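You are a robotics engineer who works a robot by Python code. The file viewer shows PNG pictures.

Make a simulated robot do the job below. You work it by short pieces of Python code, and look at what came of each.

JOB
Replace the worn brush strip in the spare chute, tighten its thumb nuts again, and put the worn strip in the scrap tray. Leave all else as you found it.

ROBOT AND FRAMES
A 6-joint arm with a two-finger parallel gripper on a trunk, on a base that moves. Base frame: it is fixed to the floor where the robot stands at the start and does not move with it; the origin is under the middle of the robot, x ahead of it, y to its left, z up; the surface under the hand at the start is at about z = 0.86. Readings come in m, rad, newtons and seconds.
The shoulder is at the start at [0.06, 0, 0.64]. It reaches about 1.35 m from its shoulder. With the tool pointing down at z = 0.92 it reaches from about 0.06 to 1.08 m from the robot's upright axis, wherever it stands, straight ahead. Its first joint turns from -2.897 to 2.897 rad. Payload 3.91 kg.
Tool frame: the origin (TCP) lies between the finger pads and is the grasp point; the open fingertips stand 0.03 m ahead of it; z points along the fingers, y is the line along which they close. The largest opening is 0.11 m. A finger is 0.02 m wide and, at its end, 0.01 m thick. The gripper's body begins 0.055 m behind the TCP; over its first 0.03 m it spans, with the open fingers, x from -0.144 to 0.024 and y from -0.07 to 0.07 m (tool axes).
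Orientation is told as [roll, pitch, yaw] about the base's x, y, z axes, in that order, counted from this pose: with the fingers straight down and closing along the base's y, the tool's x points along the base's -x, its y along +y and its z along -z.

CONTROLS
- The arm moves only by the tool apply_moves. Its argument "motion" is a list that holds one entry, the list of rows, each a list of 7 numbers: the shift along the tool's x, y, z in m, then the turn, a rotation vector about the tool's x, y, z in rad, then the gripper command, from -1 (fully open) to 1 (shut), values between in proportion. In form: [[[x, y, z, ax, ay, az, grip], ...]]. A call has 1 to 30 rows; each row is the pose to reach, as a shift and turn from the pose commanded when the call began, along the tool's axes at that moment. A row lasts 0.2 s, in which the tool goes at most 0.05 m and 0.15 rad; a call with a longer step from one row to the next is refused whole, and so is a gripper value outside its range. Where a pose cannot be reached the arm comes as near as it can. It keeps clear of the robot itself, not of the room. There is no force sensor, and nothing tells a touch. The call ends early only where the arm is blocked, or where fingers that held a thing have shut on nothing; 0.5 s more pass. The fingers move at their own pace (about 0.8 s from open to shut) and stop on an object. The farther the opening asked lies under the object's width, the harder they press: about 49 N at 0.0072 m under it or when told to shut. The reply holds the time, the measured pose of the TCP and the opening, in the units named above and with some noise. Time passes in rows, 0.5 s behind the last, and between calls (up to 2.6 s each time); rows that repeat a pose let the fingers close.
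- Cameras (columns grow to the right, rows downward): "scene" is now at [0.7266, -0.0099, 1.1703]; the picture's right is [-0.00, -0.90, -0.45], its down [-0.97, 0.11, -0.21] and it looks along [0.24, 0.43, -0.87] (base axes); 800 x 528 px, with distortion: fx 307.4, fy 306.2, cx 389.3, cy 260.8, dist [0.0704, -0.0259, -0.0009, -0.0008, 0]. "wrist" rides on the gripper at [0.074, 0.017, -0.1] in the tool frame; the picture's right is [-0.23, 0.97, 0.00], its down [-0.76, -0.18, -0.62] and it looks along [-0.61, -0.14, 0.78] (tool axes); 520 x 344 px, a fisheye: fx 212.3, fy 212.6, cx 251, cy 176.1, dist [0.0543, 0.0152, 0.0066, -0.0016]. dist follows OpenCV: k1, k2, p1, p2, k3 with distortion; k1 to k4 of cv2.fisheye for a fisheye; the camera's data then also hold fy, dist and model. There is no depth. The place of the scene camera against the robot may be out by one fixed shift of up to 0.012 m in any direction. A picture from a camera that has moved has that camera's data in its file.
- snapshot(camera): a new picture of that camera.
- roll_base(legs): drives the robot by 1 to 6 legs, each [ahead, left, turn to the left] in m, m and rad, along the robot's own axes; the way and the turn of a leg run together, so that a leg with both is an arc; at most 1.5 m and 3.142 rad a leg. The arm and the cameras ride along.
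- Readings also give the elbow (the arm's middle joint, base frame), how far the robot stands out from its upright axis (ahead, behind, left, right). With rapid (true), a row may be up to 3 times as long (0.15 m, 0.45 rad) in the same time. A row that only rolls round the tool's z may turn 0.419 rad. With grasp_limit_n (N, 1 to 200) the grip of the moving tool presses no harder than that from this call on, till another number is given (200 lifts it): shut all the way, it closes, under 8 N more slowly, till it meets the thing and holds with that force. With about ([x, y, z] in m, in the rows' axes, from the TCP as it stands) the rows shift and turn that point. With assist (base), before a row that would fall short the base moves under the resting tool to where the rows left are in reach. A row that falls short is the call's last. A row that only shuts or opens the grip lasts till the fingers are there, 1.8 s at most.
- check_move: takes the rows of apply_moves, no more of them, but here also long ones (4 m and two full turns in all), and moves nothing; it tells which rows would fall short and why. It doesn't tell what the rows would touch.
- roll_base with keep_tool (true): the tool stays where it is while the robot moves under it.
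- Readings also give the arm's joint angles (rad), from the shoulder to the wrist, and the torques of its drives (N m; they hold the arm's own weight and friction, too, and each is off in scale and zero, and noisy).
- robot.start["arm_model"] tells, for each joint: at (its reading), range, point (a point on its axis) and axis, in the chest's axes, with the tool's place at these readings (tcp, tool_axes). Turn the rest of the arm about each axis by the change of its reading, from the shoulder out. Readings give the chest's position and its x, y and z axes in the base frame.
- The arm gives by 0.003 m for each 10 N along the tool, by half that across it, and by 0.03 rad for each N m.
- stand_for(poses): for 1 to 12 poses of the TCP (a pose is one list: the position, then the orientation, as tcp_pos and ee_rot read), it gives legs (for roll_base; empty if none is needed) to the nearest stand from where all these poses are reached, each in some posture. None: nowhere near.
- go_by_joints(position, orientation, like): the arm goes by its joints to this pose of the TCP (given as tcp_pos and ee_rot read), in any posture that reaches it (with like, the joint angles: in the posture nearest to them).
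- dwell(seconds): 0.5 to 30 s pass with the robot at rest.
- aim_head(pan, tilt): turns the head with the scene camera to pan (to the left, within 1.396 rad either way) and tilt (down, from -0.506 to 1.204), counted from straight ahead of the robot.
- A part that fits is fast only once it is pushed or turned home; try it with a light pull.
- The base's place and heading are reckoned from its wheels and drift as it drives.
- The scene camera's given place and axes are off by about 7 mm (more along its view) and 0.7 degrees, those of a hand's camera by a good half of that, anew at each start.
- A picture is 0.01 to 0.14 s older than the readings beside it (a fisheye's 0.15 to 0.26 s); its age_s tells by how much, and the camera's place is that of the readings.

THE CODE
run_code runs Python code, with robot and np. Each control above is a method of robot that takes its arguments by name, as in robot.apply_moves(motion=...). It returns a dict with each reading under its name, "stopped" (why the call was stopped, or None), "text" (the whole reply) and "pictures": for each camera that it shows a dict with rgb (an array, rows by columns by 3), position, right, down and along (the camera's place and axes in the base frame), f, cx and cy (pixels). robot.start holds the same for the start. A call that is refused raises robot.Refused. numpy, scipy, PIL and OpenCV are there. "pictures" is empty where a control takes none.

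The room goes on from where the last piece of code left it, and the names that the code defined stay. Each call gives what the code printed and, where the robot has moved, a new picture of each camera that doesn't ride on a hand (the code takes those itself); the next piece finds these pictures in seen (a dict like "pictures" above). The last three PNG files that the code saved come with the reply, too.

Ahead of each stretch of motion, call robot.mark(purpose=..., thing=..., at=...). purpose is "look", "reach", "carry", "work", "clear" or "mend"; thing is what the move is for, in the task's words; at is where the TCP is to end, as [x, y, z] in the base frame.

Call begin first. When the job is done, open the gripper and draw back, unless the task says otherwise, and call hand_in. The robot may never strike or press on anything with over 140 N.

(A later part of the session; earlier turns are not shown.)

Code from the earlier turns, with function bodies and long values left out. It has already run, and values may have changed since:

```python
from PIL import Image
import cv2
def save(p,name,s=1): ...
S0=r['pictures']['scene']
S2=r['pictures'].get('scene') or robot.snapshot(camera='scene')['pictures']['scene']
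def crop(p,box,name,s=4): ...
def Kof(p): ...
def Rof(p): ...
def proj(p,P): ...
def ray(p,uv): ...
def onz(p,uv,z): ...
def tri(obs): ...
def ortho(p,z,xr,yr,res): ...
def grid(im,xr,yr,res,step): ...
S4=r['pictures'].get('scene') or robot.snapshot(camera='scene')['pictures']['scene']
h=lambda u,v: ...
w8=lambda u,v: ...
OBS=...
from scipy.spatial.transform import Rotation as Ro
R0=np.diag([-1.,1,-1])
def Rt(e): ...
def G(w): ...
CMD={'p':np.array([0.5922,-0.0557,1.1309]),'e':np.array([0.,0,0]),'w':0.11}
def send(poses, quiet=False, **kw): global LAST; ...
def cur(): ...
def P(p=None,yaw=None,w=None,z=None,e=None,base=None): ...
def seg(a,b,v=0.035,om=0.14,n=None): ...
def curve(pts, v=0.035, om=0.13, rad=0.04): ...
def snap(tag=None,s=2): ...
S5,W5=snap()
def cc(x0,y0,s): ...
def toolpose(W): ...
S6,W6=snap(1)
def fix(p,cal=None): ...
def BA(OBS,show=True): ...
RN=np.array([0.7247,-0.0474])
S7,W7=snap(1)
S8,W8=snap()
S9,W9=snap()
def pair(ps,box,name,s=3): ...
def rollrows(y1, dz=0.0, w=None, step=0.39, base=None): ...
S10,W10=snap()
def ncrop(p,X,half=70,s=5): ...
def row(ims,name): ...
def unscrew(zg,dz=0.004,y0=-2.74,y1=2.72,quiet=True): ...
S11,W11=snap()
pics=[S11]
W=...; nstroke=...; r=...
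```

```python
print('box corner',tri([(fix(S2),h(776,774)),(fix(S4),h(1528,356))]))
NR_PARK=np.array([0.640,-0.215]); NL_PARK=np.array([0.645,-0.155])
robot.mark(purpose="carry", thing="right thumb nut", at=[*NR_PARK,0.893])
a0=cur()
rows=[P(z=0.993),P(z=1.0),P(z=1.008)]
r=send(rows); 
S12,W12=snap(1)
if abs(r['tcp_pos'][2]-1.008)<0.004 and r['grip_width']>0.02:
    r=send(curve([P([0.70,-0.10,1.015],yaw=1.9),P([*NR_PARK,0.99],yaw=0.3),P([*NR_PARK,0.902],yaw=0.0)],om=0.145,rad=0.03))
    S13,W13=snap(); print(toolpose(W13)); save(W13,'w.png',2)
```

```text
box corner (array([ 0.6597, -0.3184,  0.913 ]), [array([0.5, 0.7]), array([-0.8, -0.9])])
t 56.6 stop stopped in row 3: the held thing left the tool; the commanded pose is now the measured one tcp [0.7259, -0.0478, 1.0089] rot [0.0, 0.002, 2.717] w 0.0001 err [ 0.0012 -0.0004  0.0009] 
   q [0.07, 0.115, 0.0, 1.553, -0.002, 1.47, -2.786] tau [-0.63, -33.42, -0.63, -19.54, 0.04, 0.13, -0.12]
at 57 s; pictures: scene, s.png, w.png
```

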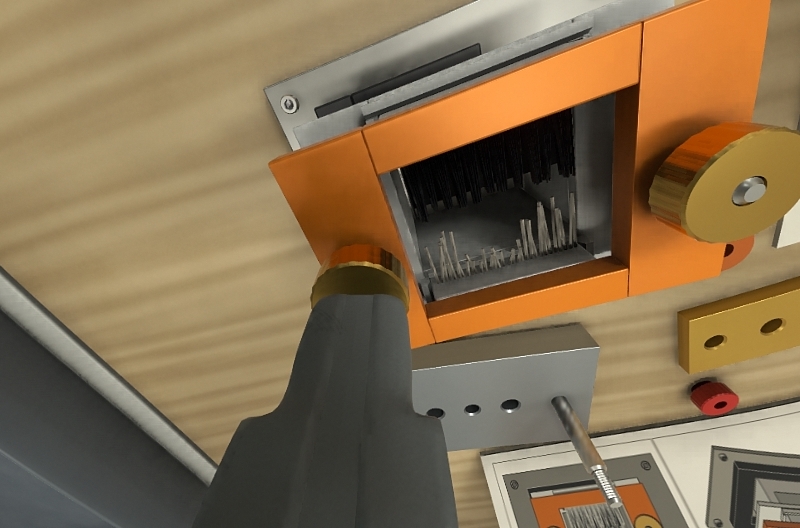

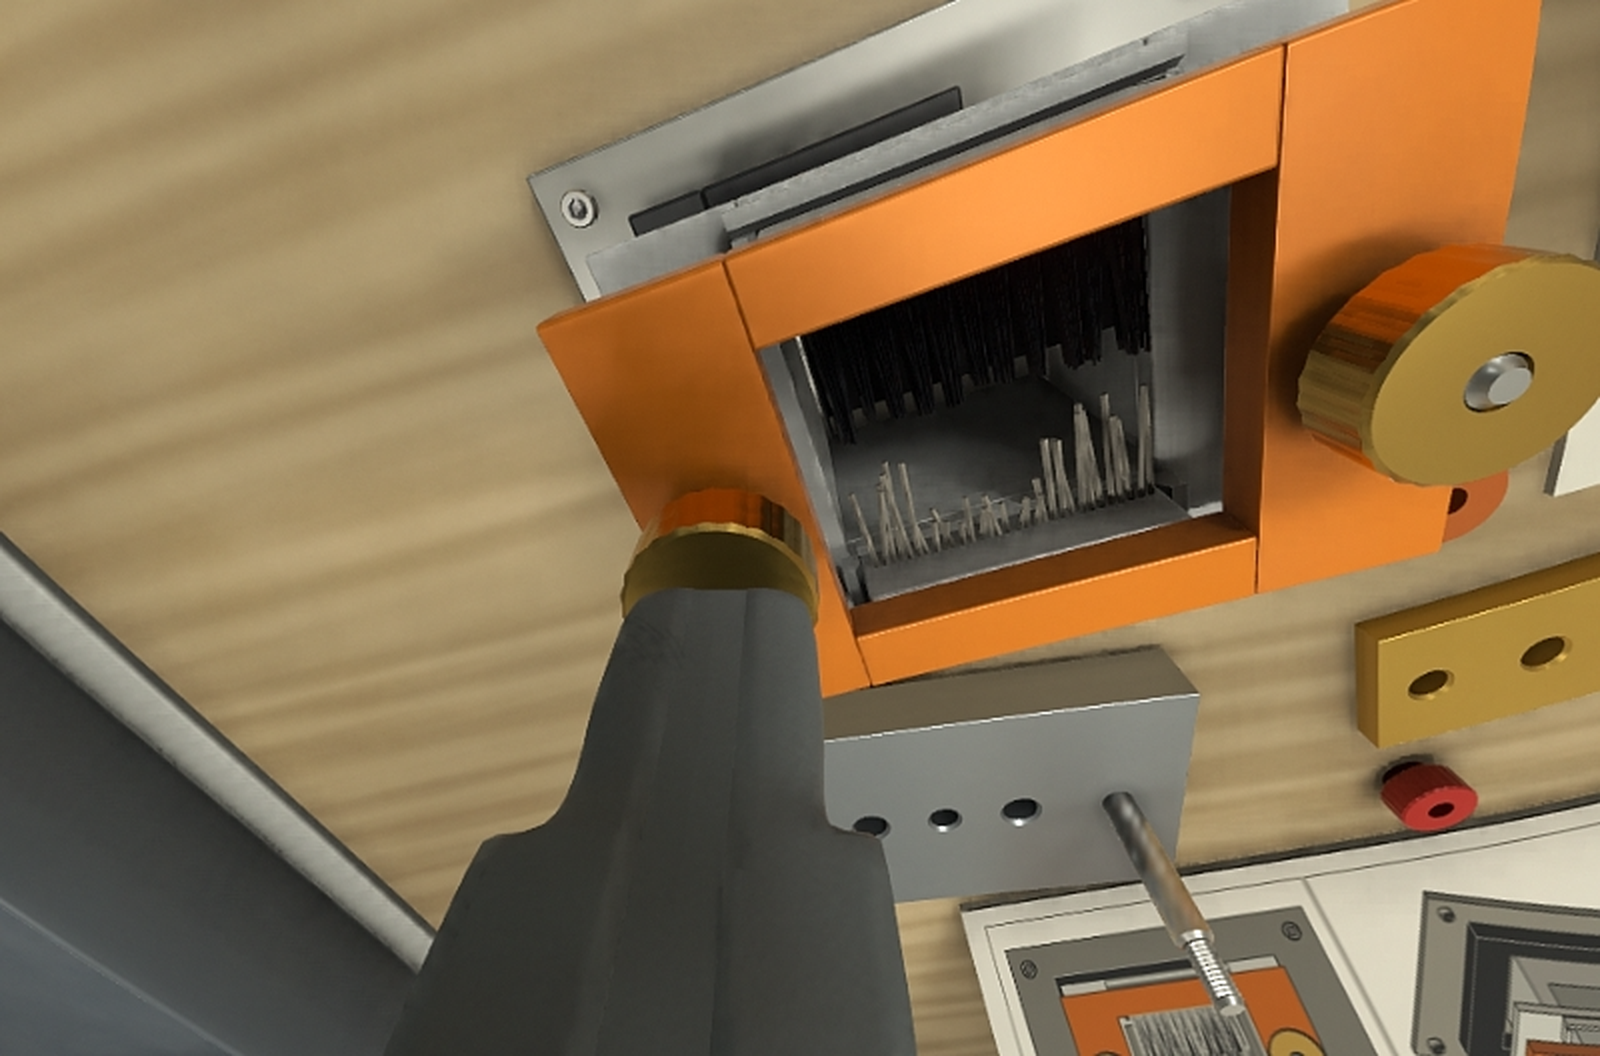

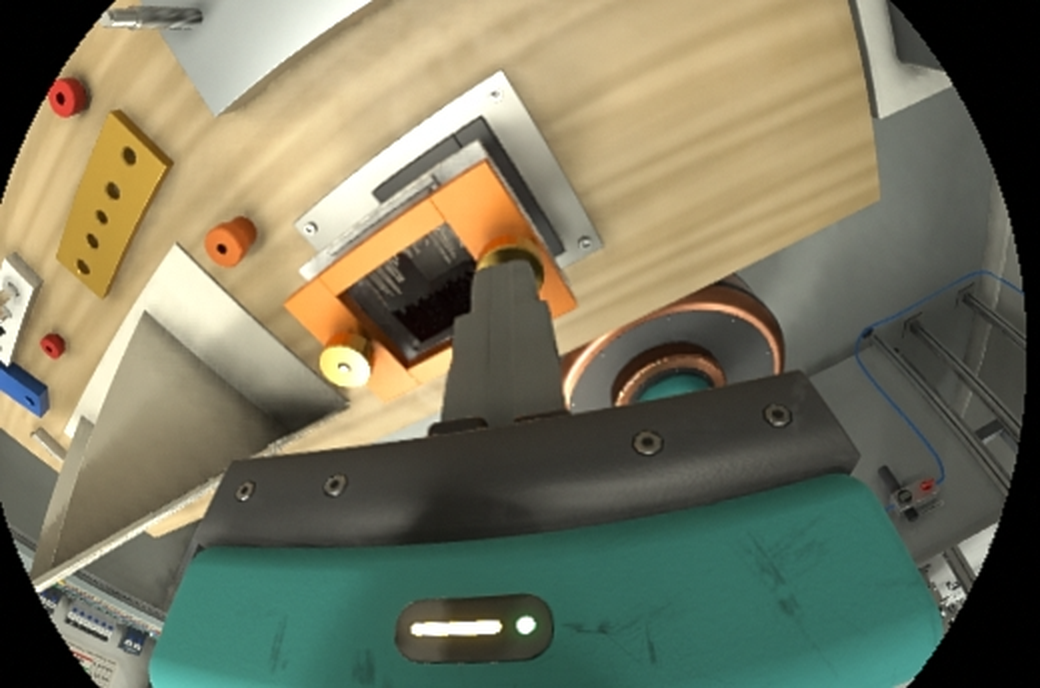

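```python
def overlay(p,curves,box,s=5):
    im=np.array(Image.fromarray(p['rgb']).crop(box).resize(((box[2]-box[0])*s,(box[3]-box[1])*s),Image.LANCZOS))
    cols=[(0,255,0),(0,255,255),(255,0,255),(255,255,255),(255,0,0),(0,0,255)]
    for i,c in enumerate(curves):
        uv=(proj(fix(p),c)-box[:2]+.5)*s-.5
        cv2.polylines(im,[np.round(uv*16).astype(np.int32)],False,cols[i%6],1,cv2.LINE_AA,4)
    return Image.fromarray(im)
def circ(c,z,r):
    t=np.linspace(0,2*np.pi,60); return np.stack([c[0]+r*np.cos(t),c[1]+r*np.sin(t),np.full(60,z)],1)
zt=0.9635
row([overlay(S8,[circ(RN,zt,0.012),circ(RN,0.9473,0.0127),circ(RN,0.951,0.0127)],(290,260,460,420),4),
     overlay(pics[-1],[circ(RN,zt+d,0.012) for d in (0.004,0.008)],(270,270,440,430),4),
     overlay(S12,[circ(RN,zt+d,0.012) for d in (0.004,0.008,0.012)],(290,220,430,380),4)],'a.png')
print(toolpose(W12))
```

```text
(array([ 0.7263, -0.0464,  1.008 ]), array([0.0052, 0.0009, 2.7148]))
at 57 s; pictures: a.png
```

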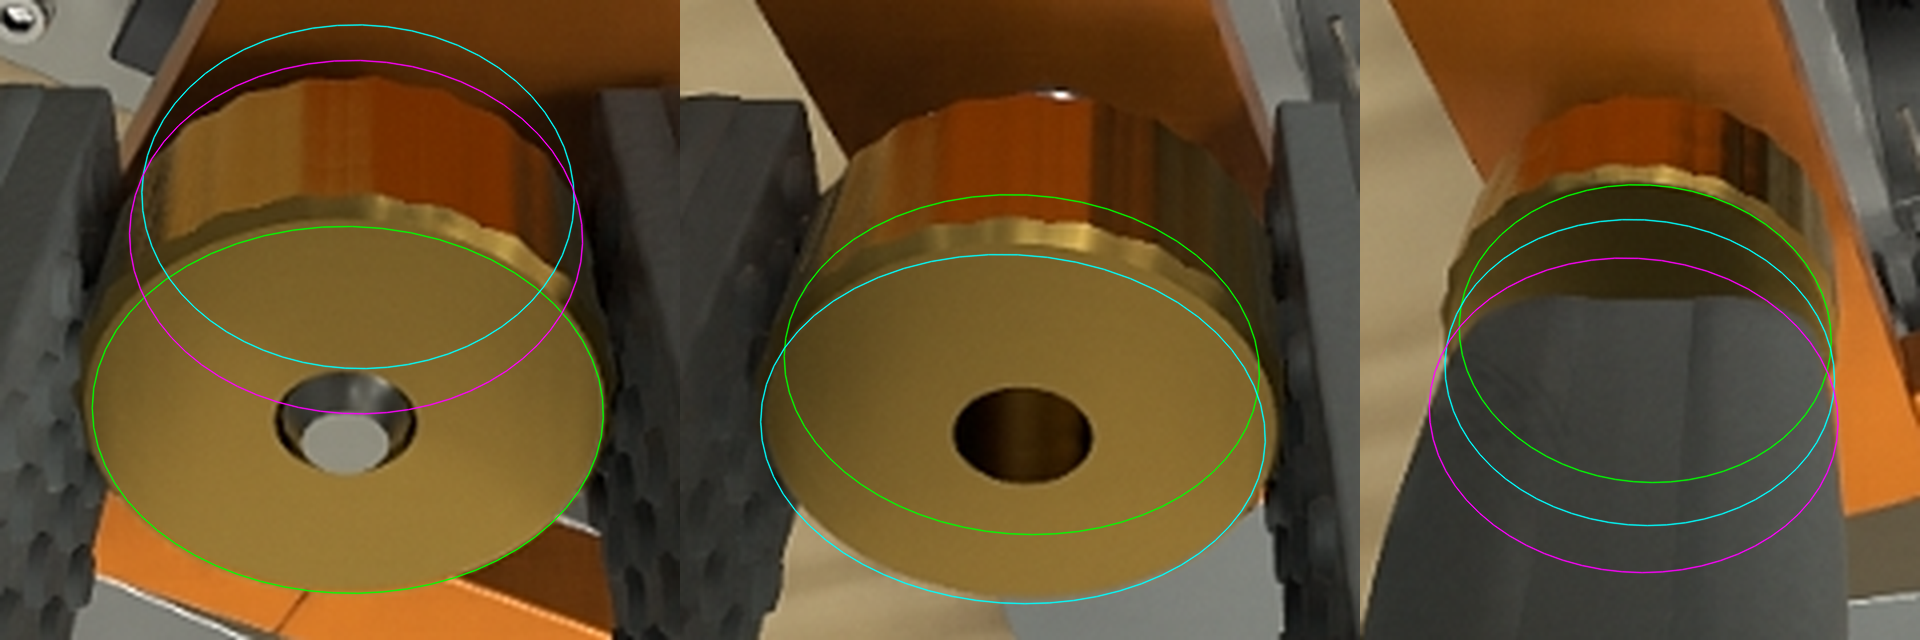

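```python
Ss=[S6,S7,S8,S9,S10,S11]+pics[1:]+[S12]
Rs_tool=Ro.from_matrix([Rof(p)@Rt(p['rot']) for p in Ss]).mean().as_matrix()
ps_all=np.array([Rt(p['rot']).T@(p['position']-p['tcp']) for p in Ss]); print(ps_all)
ps_tool=ps_all.mean(0)
def tool_s(S):
    R=Rof(S).T@Rs_tool; return S['position']-R@ps_tool, Ro.from_matrix(R@R0).as_euler('xyz')
for p in Ss:
    t,e=tool_s(p); print(t,e,'tip',t+Rt(e)@[0,0,0.024],'| read',p['tcp'],p['rot'])
print()
for p in (W6,W7,W8,W9,W10,W11,W,W12):
    t,e=toolpose(p); print(t,e,'tip',t+Rt(e)@[0,0,0.024])
row([ncrop(pics[-1],[*RN,0.95],40,10),ncrop(W,[*RN,0.955],30,13)],'a.png')
```

```text
[[-0.0535 -0.0001 -0.0212]
 [-0.0535  0.0013 -0.0207]
 [-0.0535  0.0013 -0.0207]
 [-0.0549 -0.0009 -0.0204]
 [-0.0539  0.0004 -0.0208]
 [-0.0532 -0.0007 -0.0229]
 [-0.0536  0.0005 -0.0206]
 [-0.054   0.0001 -0.0208]
 [-0.0539 -0.0003 -0.0204]
 [-0.0546 -0.0007 -0.021 ]]
[ 0.7258 -0.0446  1.0091] [-0.0001 -0.0016 -2.7475] tip [ 0.7257 -0.0447  0.9851] | read [ 0.7255 -0.0449  1.0088] [ 0.    -0.001 -2.747]
[ 0.7252 -0.0477  0.9823] [-0.0004 -0.0017 -2.7457] tip [ 0.7252 -0.0477  0.9583] | read [ 0.7244 -0.0467  0.9826] [ 0.    -0.001 -2.745]
[ 0.7251 -0.0476  0.9822] [-0.001  -0.0025 -2.7457] tip [ 0.725  -0.0476  0.9582] | read [ 0.7243 -0.0467  0.9825] [ 0.    -0.001 -2.745]
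[ 0.7247 -0.0475  0.9827] [-0.0011 -0.0011 -0.0008] tip [ 0.7247 -0.0475  0.9587] | read [ 0.7236 -0.0464  0.9832] [-0.002 -0.002 -0.003]
[ 0.7249 -0.0477  0.9831] [-0.0009 -0.0013  2.7185] tip [ 0.7249 -0.0477  0.9591] | read [ 0.7251 -0.0474  0.9832] [ 0.    -0.001  2.719]
[ 0.7244 -0.0476  0.9833] [-0.004  -0.0028  2.7198] tip [ 0.7243 -0.0475  0.9593] | read [ 0.7234 -0.0481  0.9813] [-0.002 -0.004  2.719]
[ 0.725  -0.0477  0.9844] [0.0021 0.0016 2.7181] tip [ 0.725  -0.0478  0.9604] | read [ 0.7249 -0.0472  0.9847] [0.001 0.    2.718]
[ 0.7248 -0.0477  0.9852] [-0.0009  0.0031  2.7186] tip [ 0.7249 -0.0478  0.9612] | read [ 0.7249 -0.0478  0.9854] [0.    0.003 2.718]
[ 0.7252 -0.0471  0.9896] [0.002  0.0015 2.7179] tip [ 0.7253 -0.0472  0.9656] | read [ 0.7252 -0.0474  0.9902] [0.    0.002 2.719]
[ 0.7255 -0.0468  1.0089] [0.0014 0.0019 2.7167] tip [ 0.7256 -0.0468  0.9849] | read [ 0.7259 -0.0478  1.0089] [0.    0.002 2.717]

[ 0.7257 -0.0447  1.0073] [ 0.0031 -0.0007 -2.7492] tip [ 0.7257 -0.0447  0.9833]
[ 0.7255 -0.0483  0.9821] [ 0.0035 -0.0019 -2.7454] tip [ 0.7255 -0.0484  0.9581]
[ 0.7253 -0.0484  0.9821] [ 0.0029 -0.0027 -2.7455] tip [ 0.7253 -0.0485  0.9581]
[ 0.7256 -0.0486  0.9819] [ 0.0032 -0.0012 -0.002 ] tip [ 0.7256 -0.0485  0.9579]
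[ 0.7256 -0.0476  0.9818] [ 0.0004 -0.0003  2.7176] tip [ 0.7256 -0.0476  0.9578]
[ 0.7249 -0.0478  0.9825] [-0.0004 -0.002   2.7173] tip [ 0.7248 -0.0478  0.9585]
[ 0.7258 -0.0471  0.9885] [0.0052 0.0039 2.7182] tip [ 0.7258 -0.0473  0.9645]
[ 0.7263 -0.0464  1.008 ] [0.0052 0.0009 2.7148] tip [ 0.7263 -0.0465  0.984 ]
at 57 s; pictures: a.png
```

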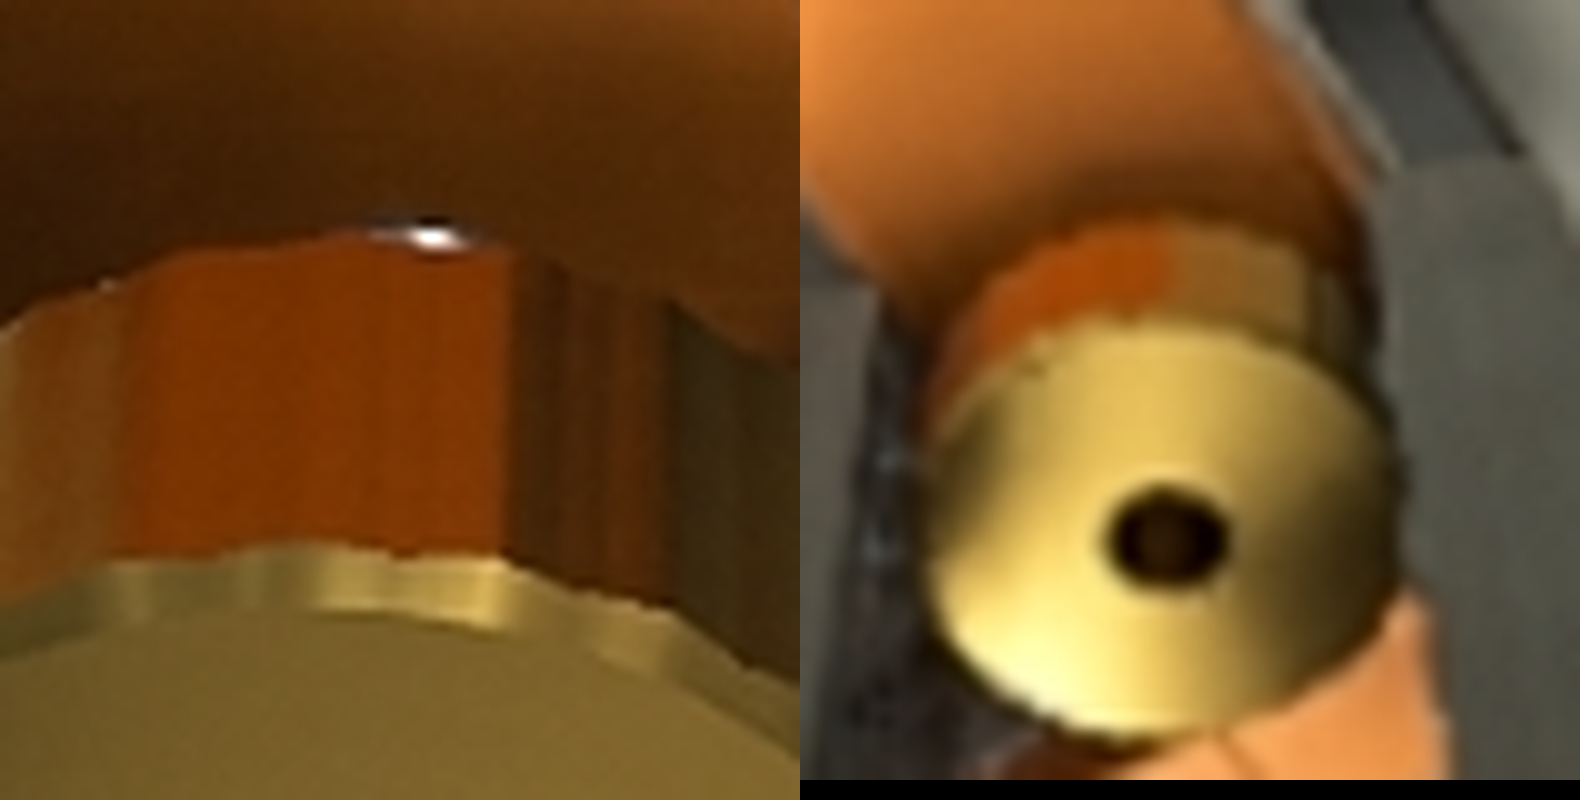

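```python
RN=np.array([0.7248,-0.0476])
t,e=tool_s(S12); CMD['p']=t.copy(); CMD['e']=e.copy()
robot.mark(purpose="mend", thing="right thumb nut", at=[*RN,0.985])
o=P(RN,z=1.004,e=[0,0,2.6],w=0.04)
rows=[o]+rollrows(-2.7,dz=-0.019,base=o)
r=send(rows)
S13,W13=snap(); t,e=tool_s(S13); print(t,e,t+Rt(e)@[0,0,0.024])
```

```text
t 60.3 stop None tcp [0.7242, -0.0478, 0.9848] rot [-0.001, -0.001, -2.703] w 0.0404 err [-0.0006 -0.0002 -0.0002] 
   q [0.072, 0.115, 0.0, 1.595, 0.0, 1.428, 2.632] tau [-0.36, -33.99, -0.89, -19.6, 0.02, 0.14, -0.11]
[ 0.7248 -0.048   0.9851] [-0.0002 -0.0012 -2.7034] [ 0.7248 -0.048   0.9611]
at 60 s; pictures: scene
```

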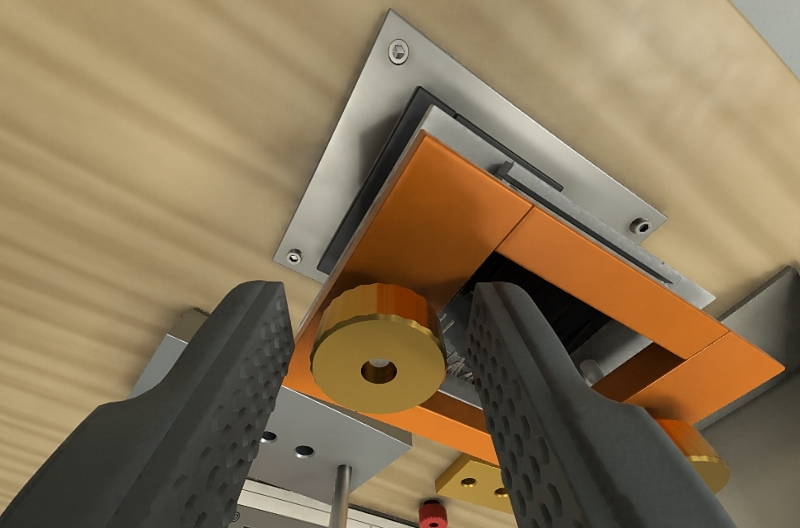

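```python
def st(S):
    t,e=tool_s(S); print('tool',t,e,'tip',t+Rt(e)@[0,0,0.024],'cmd-tool',CMD['p']-t); return t,e
def twistlift(n,dz=0.002,dy=0.14,base=None):
    a=cur() if base is None else base
    return [P(z=a[2]+dz*(i+1),yaw=a[5]+dy*(i+1),base=a) for i in range(n)]
g=P(w=0)
r=send([g]+twistlift(8,0.001,base=g))
S14,W14=snap(); t,e=st(S14); L=[S14]
for k in range(2):
    if CMD['p'][2]-t[2]>0.002 or r['stopped']: break
    r=send(twistlift(5,0.001))
    S,W=snap(); t,e=st(S); L.append(S)
row([ncrop(p,tool_s(p)[0]-[0,0,0.03],90,3) for p in L],'a.png')
```

```text
t 62.9 stop None tcp [0.7245, -0.0478, 0.9931] rot [-0.003, 0.002, -1.578] w 0.0245 err [-0.0003 -0.0002  0.0001] 
   q [0.073, 0.115, 0.0, 1.583, 0.002, 1.443, 1.504] tau [-0.36, -34.1, -0.84, -19.83, 0.01, -0.03, -0.12]
tool [ 0.7247 -0.0482  0.9926] [-0.0032  0.0011 -1.5773] tip [ 0.7246 -0.0482  0.9686] cmd-tool [0.0001 0.0006 0.0004]
t 64.4 stop None tcp [0.7269, -0.0472, 0.9971] rot [-0.002, 0.003, -0.88] w 0.0245 err [ 0.0021  0.0004 -0.0009] 
   q [0.072, 0.117, 0.0, 1.571, 0.0, 1.454, 0.808] tau [-0.2, -34.53, -1.12, -20.04, -0.03, -0.07, -0.11]
tool [ 0.7262 -0.0474  0.9978] [-0.003   0.0029 -0.8788] tip [ 0.7261 -0.0474  0.9738] cmd-tool [-0.0014 -0.0002  0.0002]
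t 65.9 stop None tcp [0.7251, -0.0475, 1.0024] rot [-0.001, 0.002, -0.179] w 0.0245 err [ 0.0003  0.0001 -0.0006] 
   q [0.07, 0.115, 0.0, 1.566, 0.0, 1.461, 0.108] tau [-0.28, -34.16, -0.92, -20.45, 0.08, -0.01, -0.14]
tool [ 0.7254 -0.0471  1.0023] [-0.0009  0.0017 -0.1794] tip [ 0.7254 -0.0471  0.9783] cmd-tool [-0.0006 -0.0005  0.0007]
at 66 s; pictures: scene, a.png
```

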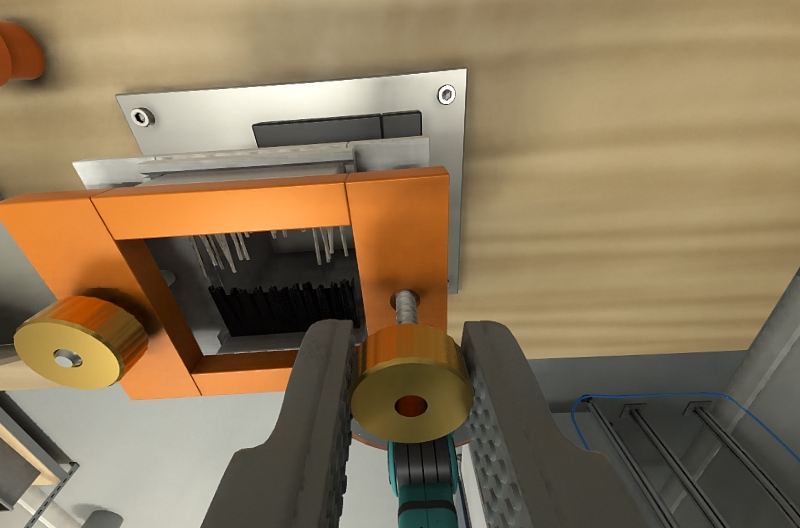

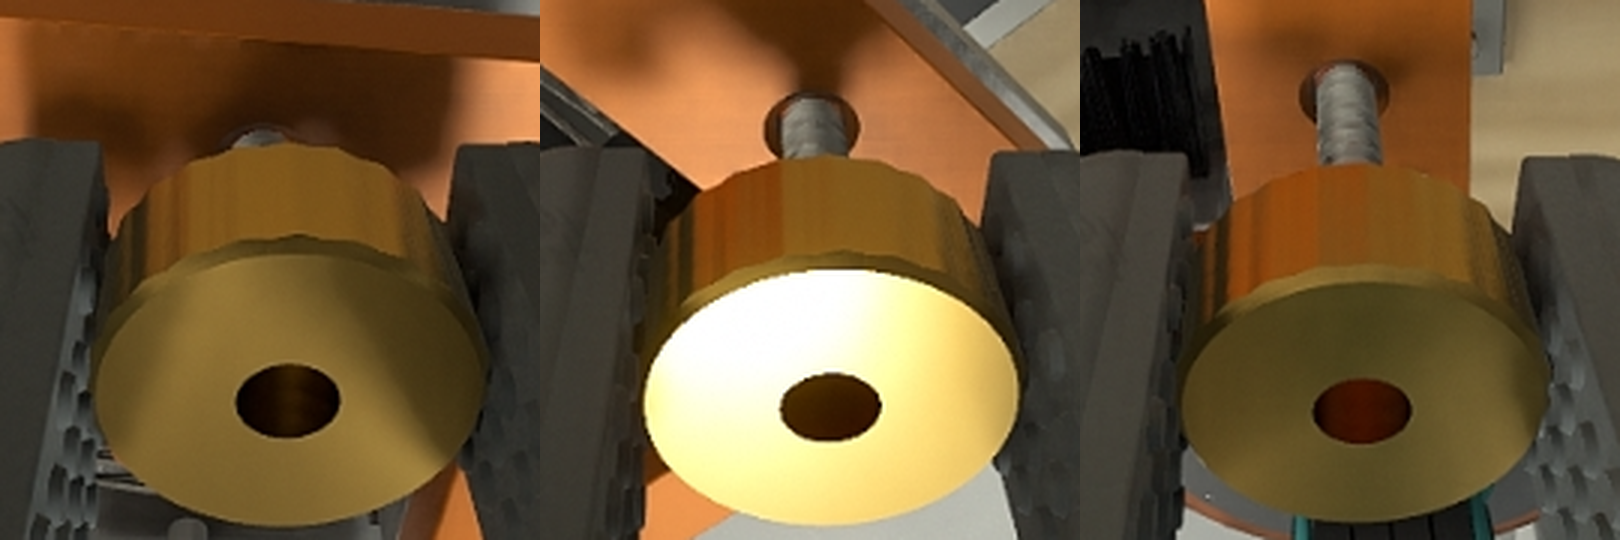

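```python
robot.mark(purpose="carry", thing="right thumb nut", at=[*NR_PARK,0.892])
r=send(curve([P(z=1.016),P([0.66,-0.17,1.0],yaw=-0.1),P([*NR_PARK,0.95],yaw=-0.1),P([*NR_PARK,0.899],yaw=-0.1)],rad=0.03))
S15,W15=snap(); st(S15); save(W15,'w.png',2)
```

```text
t 68.3 stop None tcp [0.6397, -0.2161, 0.8992] rot [-0.002, 0.002, -0.103] w 0.0245 err [-0.0003 -0.0011  0.0002] 
   q [0.356, 0.059, 0.0, 1.822, -0.002, 1.26, -0.251] tau [-0.14, -30.05, -0.72, -19.38, 0.1, -0.15, -0.15]
tool [ 0.6407 -0.2159  0.8985] [-0.0017  0.0034 -0.1044] tip [ 0.6407 -0.2159  0.8745] cmd-tool [-0.0007  0.0009  0.0005]
at 68 s; pictures: scene, w.png
```

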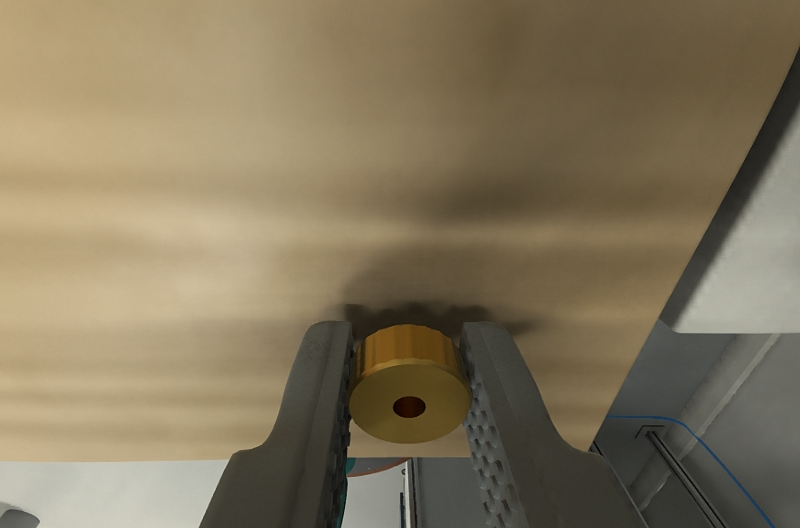

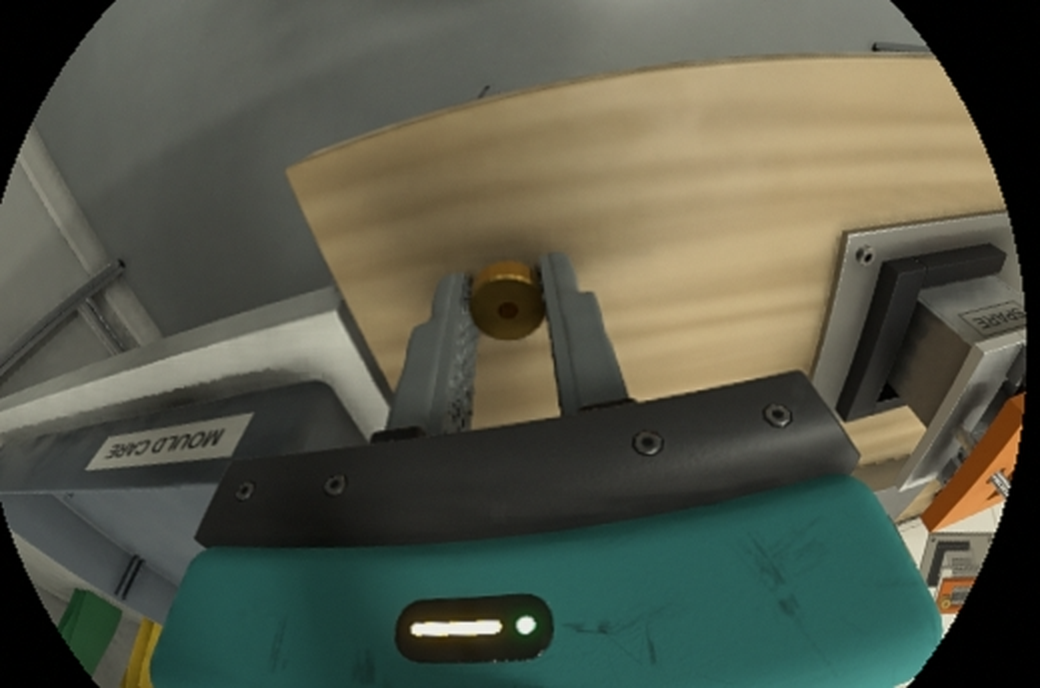

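```python
print(tri([(fix(p),uv) for p,uv in OBS['tblNR']+[(W15,h(286,171))]]))
r=send([P(z=0.894),P(z=0.8905)])
S16,W16=snap(); st(S16)
```

```text
(array([ 0.5742, -0.2746,  0.8576]), [array([-0.3, -0.9]), array([-0.4, -1.1]), array([-0.1, -0.2]), array([0.4, 0.6]), array([-0.8, -0.6]), array([0.5, 0.3])])
t 69.0 stop None tcp [0.6405, -0.2156, 0.8906] rot [-0.002, 0.002, -0.103] w 0.0245 err [ 0.0005 -0.0006  0.0001] 
   q [0.354, 0.063, 0.0, 1.833, -0.002, 1.246, -0.25] tau [-0.98, -30.34, -0.75, -19.32, 0.02, -0.18, -0.12]
tool [ 0.6408 -0.2153  0.8909] [-0.0016  0.0038 -0.1045] tip [ 0.6407 -0.2153  0.8669] cmd-tool [-0.0008  0.0003 -0.0004]
at 69 s; pictures: scene
```

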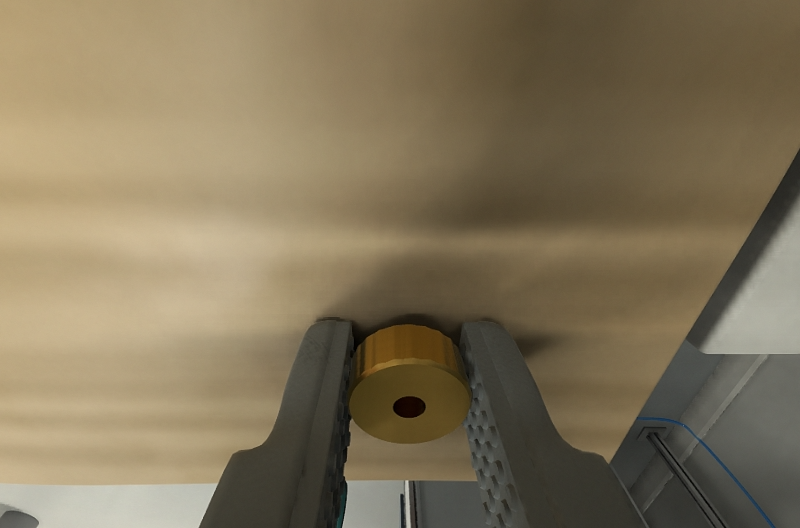

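```python
robot.mark(purpose="clear", thing="right thumb nut", at=[0.66,-0.18,1.01])
o=P(w=0.04)
r=send([o]+[P(z=0.90,base=o),P(z=0.925,base=o),P([0.642,-0.212,0.96],yaw=-0.24,base=o),P([0.65,-0.2,0.99],yaw=-0.38,base=o),P([0.66,-0.18,1.01],yaw=-0.52,base=o)])
print(r['stands out'], r['stands out'][0]-0.001-r['tcp_pos'][0])
S17,W17=snap(); st(S17)
```

```text
t 71.0 stop None tcp [0.6599, -0.1815, 1.0105] rot [-0.002, 0.002, -0.522] w 0.0397 err [-0.0001 -0.0015  0.0005] 
   q [0.293, 0.047, 0.0, 1.63, 0.0, 1.464, 0.227] tau [-0.57, -29.53, -0.84, -19.96, 0.08, 0.02, -0.16]
[0.772, 0.305, 0.305, 0.305] 0.11109999999999998
tool [ 0.6595 -0.1814  1.0112] [-0.0014  0.0021 -0.5208] tip [ 0.6594 -0.1814  0.9872] cmd-tool [ 0.0005  0.0014 -0.0012]
at 71 s; pictures: scene
```

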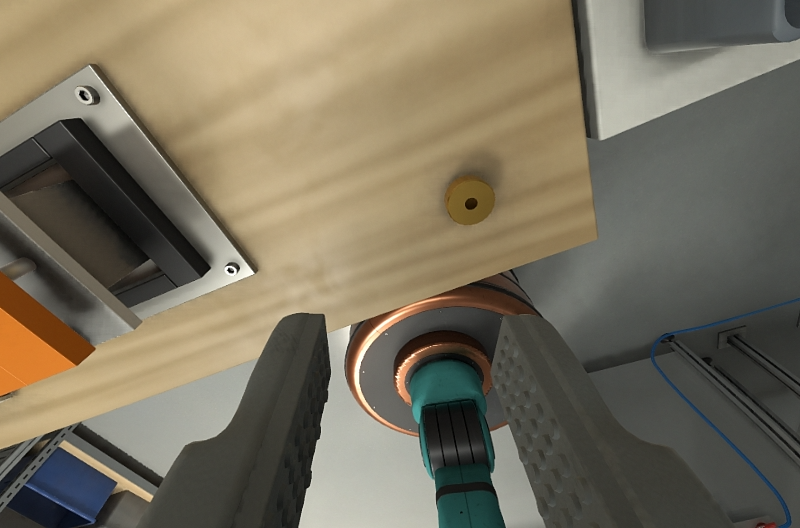

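```python
LN=np.array([0.7332,0.0420])
print('parked R nut', onz(fix(S17),(470.5,203),0.8728))
robot.mark(purpose="reach", thing="left thumb nut", at=[*LN,0.981])
r=send(curve([P([0.72,0.0,1.02],yaw=-2.2),P([*LN,1.012],yaw=-2.55),P([*LN,0.9812],yaw=-2.74)],om=0.145,rad=0.012))
S18,W18=snap(); st(S18)
overlay(S18,[circ(LN,zt,0.012),circ(LN,0.9647,0.0018)],(270,240,480,430),5).save('a.png')
```

```text
parked R nut [ 0.6406 -0.2151  0.8728]
t 74.8 stop None tcp [0.7314, 0.0418, 0.9811] rot [0.003, 0.002, -2.743] w 0.0397 err [-0.0018 -0.0002 -0.0001] 
   q [-0.065, 0.126, 0.0, 1.59, -0.003, 1.422, 2.806] tau [-0.92, -33.7, -0.79, -19.01, -0.1, 0.21, -0.13]
tool [0.7315 0.0422 0.9812] [ 0.0024 -0.0008 -2.7423] tip [0.7315 0.0421 0.9572] cmd-tool [ 0.0017 -0.0002  0.    ]
at 75 s; pictures: scene, a.png
```

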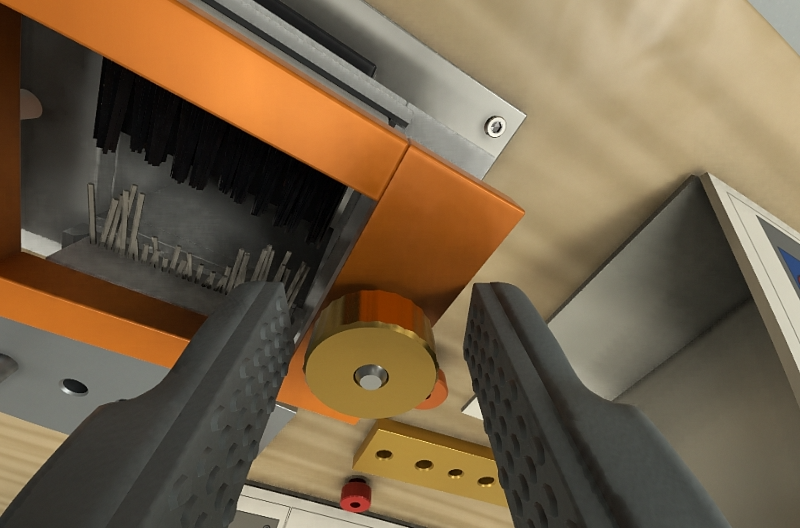

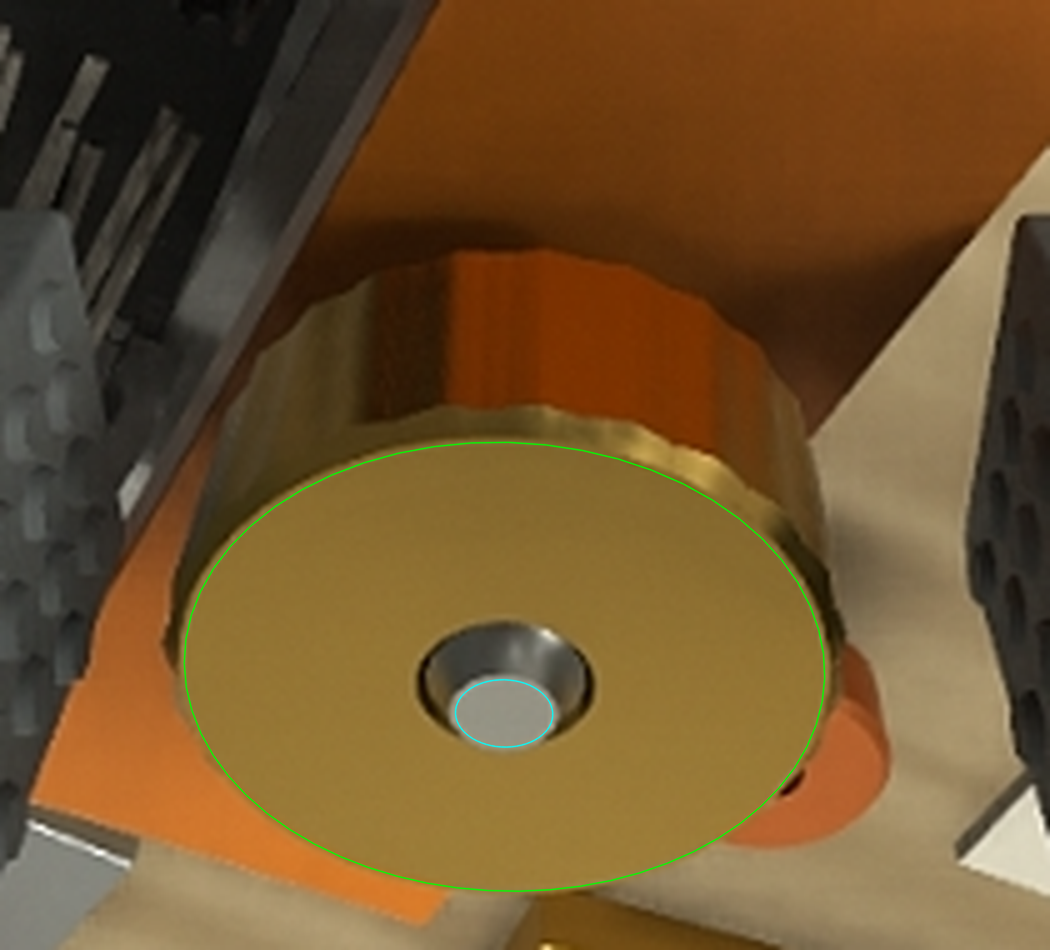

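```python
robot.mark(purpose="work", thing="left thumb nut", at=[*LN,0.982])
CMD['p'][0]-=0.0005
g=P(LN,w=0.04)
r=send([g,P(w=0,base=g)])
rows=rollrows(0.3); rows+= [P(yaw=y,base=rows[-1]) for y in np.arange(0.5,2.0,0.2)]
rows+=rollrows(2.72,dz=0.001,base=rows[-1])
r=send(rows)
S19,W19=snap(); st(S19)
row([ncrop(p,[*LN,0.960],80,4) for p in (S18,S19)],'a.png'); save(W19,'w.png',2)
```

```text
t 75.4 stop None tcp [0.7325, 0.0427, 0.9816] rot [0.003, 0.0, -2.745] w 0.0248 err [-0.0007  0.0007  0.0004] 
   q [-0.063, 0.127, 0.0, 1.588, -0.003, 1.422, 2.806] tau [-2.02, -33.46, -0.84, -19.21, 0.59, 0.38, -0.18]
t 80.3 stop None tcp [0.7318, 0.0418, 0.981] rot [0.004, -0.003, 2.721] w 0.0248 err [-0.0014 -0.0002 -0.0012] 
   q [-0.065, 0.131, 0.0, 1.583, -0.002, 1.429, -2.656] tau [-0.44, -32.47, -0.89, -20.38, 0.22, -1.08, -0.15]
tool [0.7325 0.0424 0.9822] [ 0.0031 -0.0028  2.7209] tip [0.7324 0.0424 0.9582] cmd-tool [ 0.0007 -0.0004  0.    ]
at 80 s; pictures: scene, a.png, w.png
```

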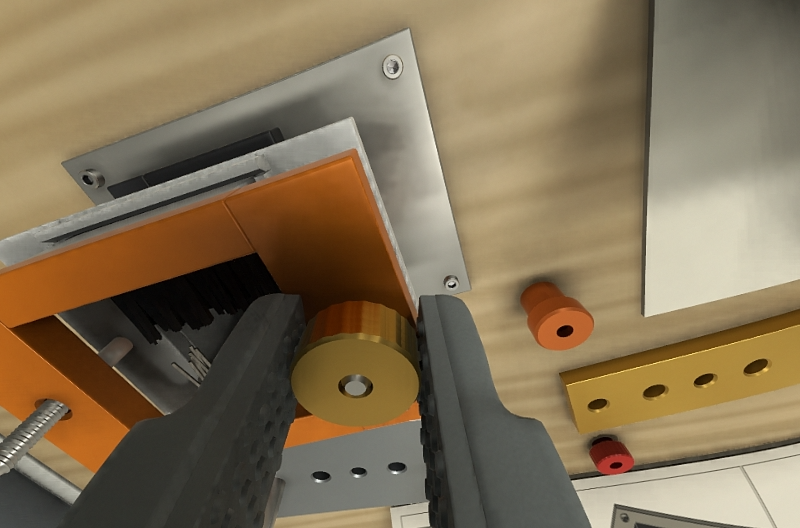

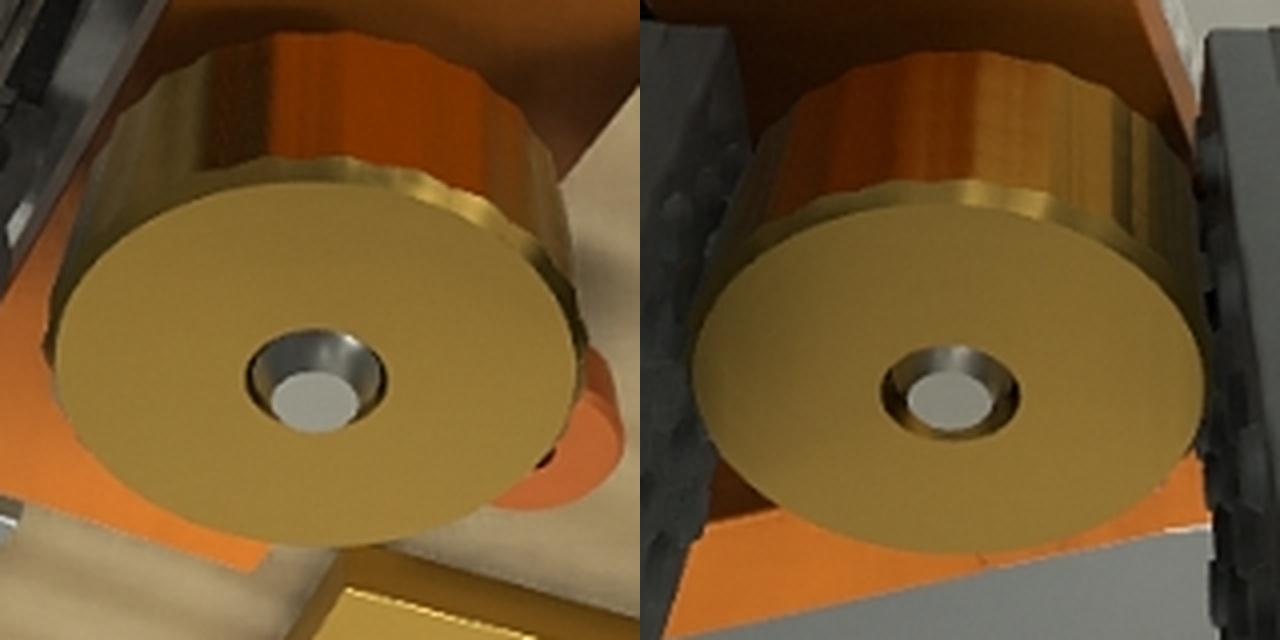

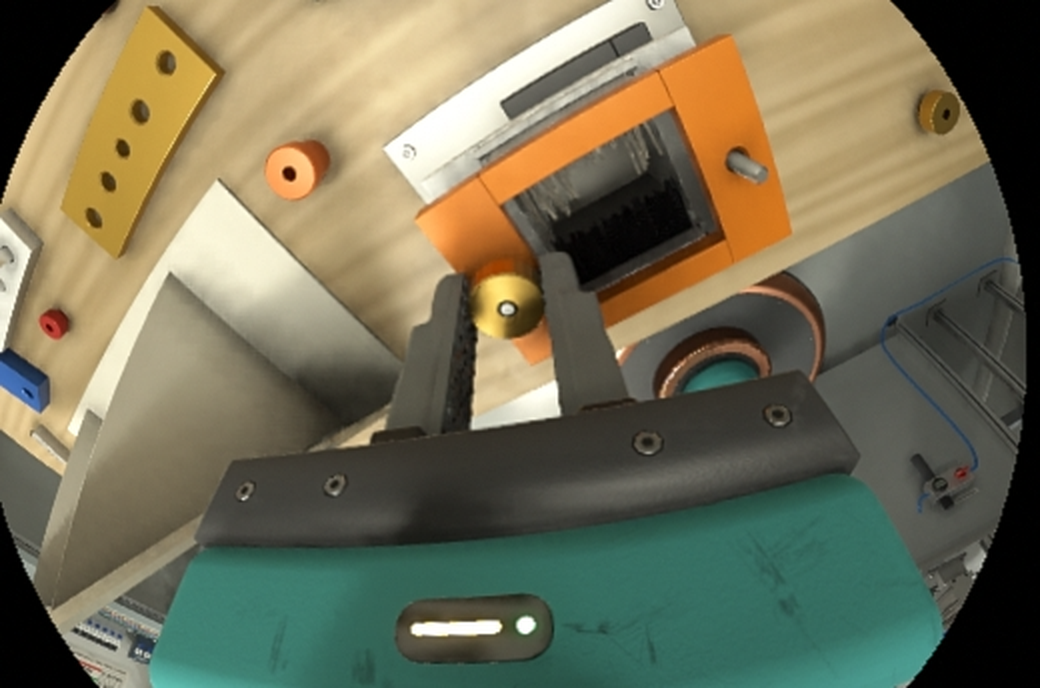

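```python
c1=onz(fix(S19),(643.5,317),0.861); c0=onz(fix(S0),h(766,452),0.861); c2=onz(fix(S5),h(47,84),0.861); print(c0,c2,c1)
pl=[S19]
if np.linalg.norm(c1-c2)<0.004:
    for i in range(1,4):
        r=unscrew(0.9812+0.00087*i,dz=0.0012)
        S,W=snap(); st(S); pl.append(S)
        if r['stopped']: break
row([ncrop(p,[*LN,0.960],80,3) for p in pl],'a.png')
```

```text
[0.8557 0.1555 0.861 ] [0.856  0.1543 0.861 ] [0.8546 0.1545 0.861 ]
grip z 0.9819 end z 0.9821 cmd 0.9833 w 0.0242 tau -36.08 -20.12 -> [-2.22, -35.66, -0.57, -21.22, 0.38, 0.03, -0.15] [0.004, 0.002, 2.72]
tool [0.7334 0.042  0.9825] [0.0031 0.0018 2.7203] tip [0.7334 0.0419 0.9585] cmd-tool [-0.0002  0.      0.0007]
grip z 0.9821 end z 0.9823 cmd 0.9841 w 0.0247 tau -36.61 -20.63 -> [-2.12, -39.9, -1.0, -24.37, 0.52, 0.05, -0.19] [0.002, 0.0, 2.72]
tool [0.7335 0.0419 0.9834] [ 0.003  -0.0003  2.7189] tip [0.7335 0.0419 0.9594] cmd-tool [-0.0003  0.0001  0.0007]
grip z 0.9839 end z 0.9859 cmd 0.985 w 0.0245 tau -35.85 -18.89 -> [-1.92, -36.04, -0.98, -17.29, 0.4, 1.32, -0.13] [0.002, 0.005, 2.722]
tool [0.7336 0.0418 0.9856] [0.0007 0.0044 2.7227] tip [0.7337 0.0418 0.9616] cmd-tool [-0.0004  0.0002 -0.0006]
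at 106 s; pictures: scene, a.png
```

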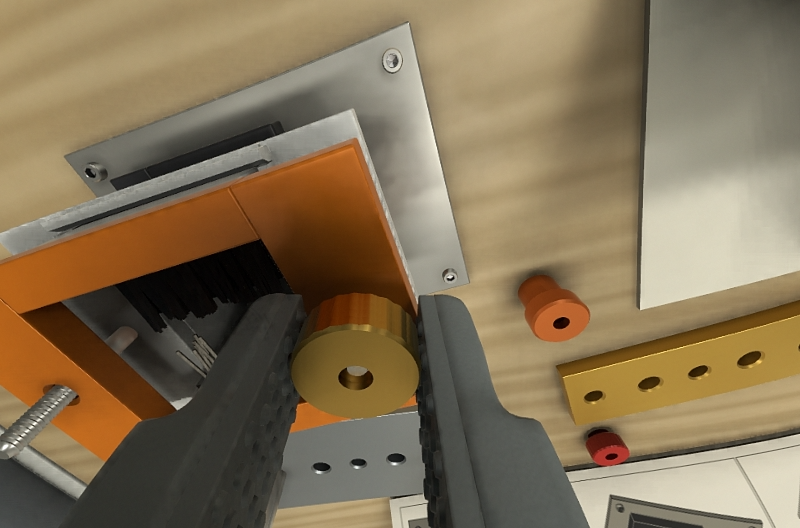

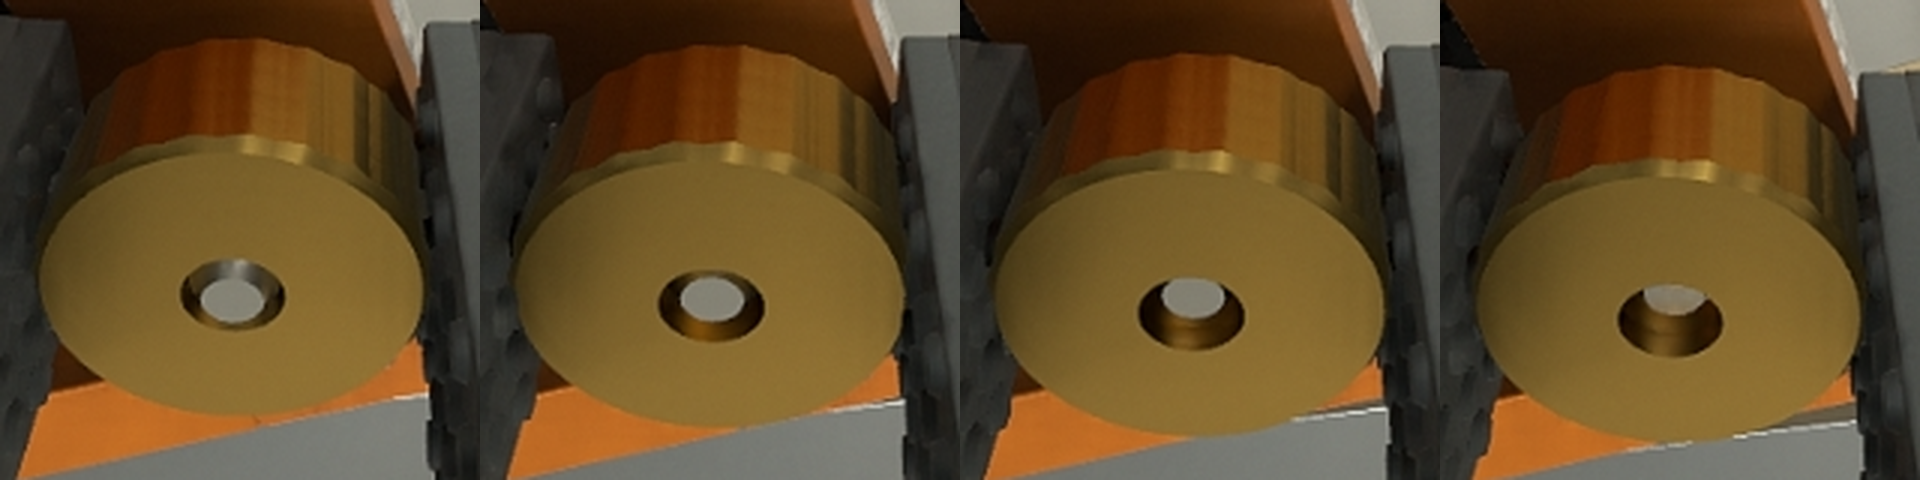

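```python
CMD['p'][1]+=0.0003
o=P(w=0.036); rows=[o]+rollrows(-2.74,dz=0.9845-o[2],base=P(LN,base=o)); rows.append(P(w=0,base=rows[-1]))
r=send(rows); S,W=snap(); tL,_=st(S)
r=send(rollrows(0.65,dz=0.0045)); S,W=snap(); t,e=st(S); L=[S]
if CMD['p'][2]-t[2]<0.002:
    r=send(twistlift(5,0.001)); S,W=snap(); t,e=st(S); L.append(S)
    if CMD['p'][2]-t[2]<0.002:
        r=send(twistlift(9,0.001)); S,W=snap(); t,e=st(S); L.append(S)
row([ncrop(p,tool_s(p)[0]-[0,0,0.03],90,3) for p in L],'a.png')
```

```text
t 110.2 stop None tcp [0.7339, 0.0416, 0.9856] rot [-0.001, 0.0, -2.742] w 0.0244 err [ 0.0007 -0.0004  0.0011] 
   q [-0.063, 0.129, 0.0, 1.578, 0.002, 1.431, 2.806] tau [-1.43, -34.44, -0.87, -19.17, 0.41, 0.35, -0.22]
tool [0.7334 0.0419 0.9852] [-0.0015 -0.0001 -2.7442] tip [0.7334 0.0419 0.9612] cmd-tool [-0.0002  0.0001 -0.0007]
t 113.2 stop None tcp [0.7341, 0.0422, 0.9882] rot [-0.003, 0.0, 0.652] w 0.0244 err [ 0.0009  0.0002 -0.0008] 
   q [-0.063, 0.129, 0.0, 1.571, -0.002, 1.438, -0.59] tau [-0.63, -34.99, -0.85, -19.67, 0.13, -0.15, -0.1]
tool [0.7338 0.0418 0.9895] [-0.0012  0.0007  0.6523] tip [0.7338 0.0418 0.9655] cmd-tool [-0.0006  0.0002 -0.0005]
t 114.8 stop None tcp [0.7341, 0.0415, 0.9937] rot [0.0, 0.004, 1.35] w 0.0244 err [ 0.0009 -0.0005 -0.0003] 
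   q [-0.063, 0.129, 0.0, 1.564, -0.003, 1.447, -1.286] tau [-0.39, -34.61, -0.87, -20.26, 0.08, 0.1, -0.15]
tool [0.7335 0.0419 0.9939] [0.0002 0.0034 1.35  ] tip [0.7334 0.0418 0.9699] cmd-tool [-0.0003  0.0001  0.0001]
t 117.0 stop None tcp [0.733, 0.0414, 1.0023] rot [0.003, 0.003, 2.609] w 0.0244 err [-0.0002 -0.0006 -0.0007] 
   q [-0.063, 0.127, 0.0, 1.55, -0.003, 1.461, -2.546] tau [-0.67, -34.59, -0.93, -20.02, -0.04, 0.25, -0.13]
tool [0.7331 0.0416 1.0025] [0.0021 0.0014 2.609 ] tip [0.7332 0.0415 0.9785] cmd-tool [0.0001 0.0004 0.0005]
at 117 s; pictures: scene, a.png
```

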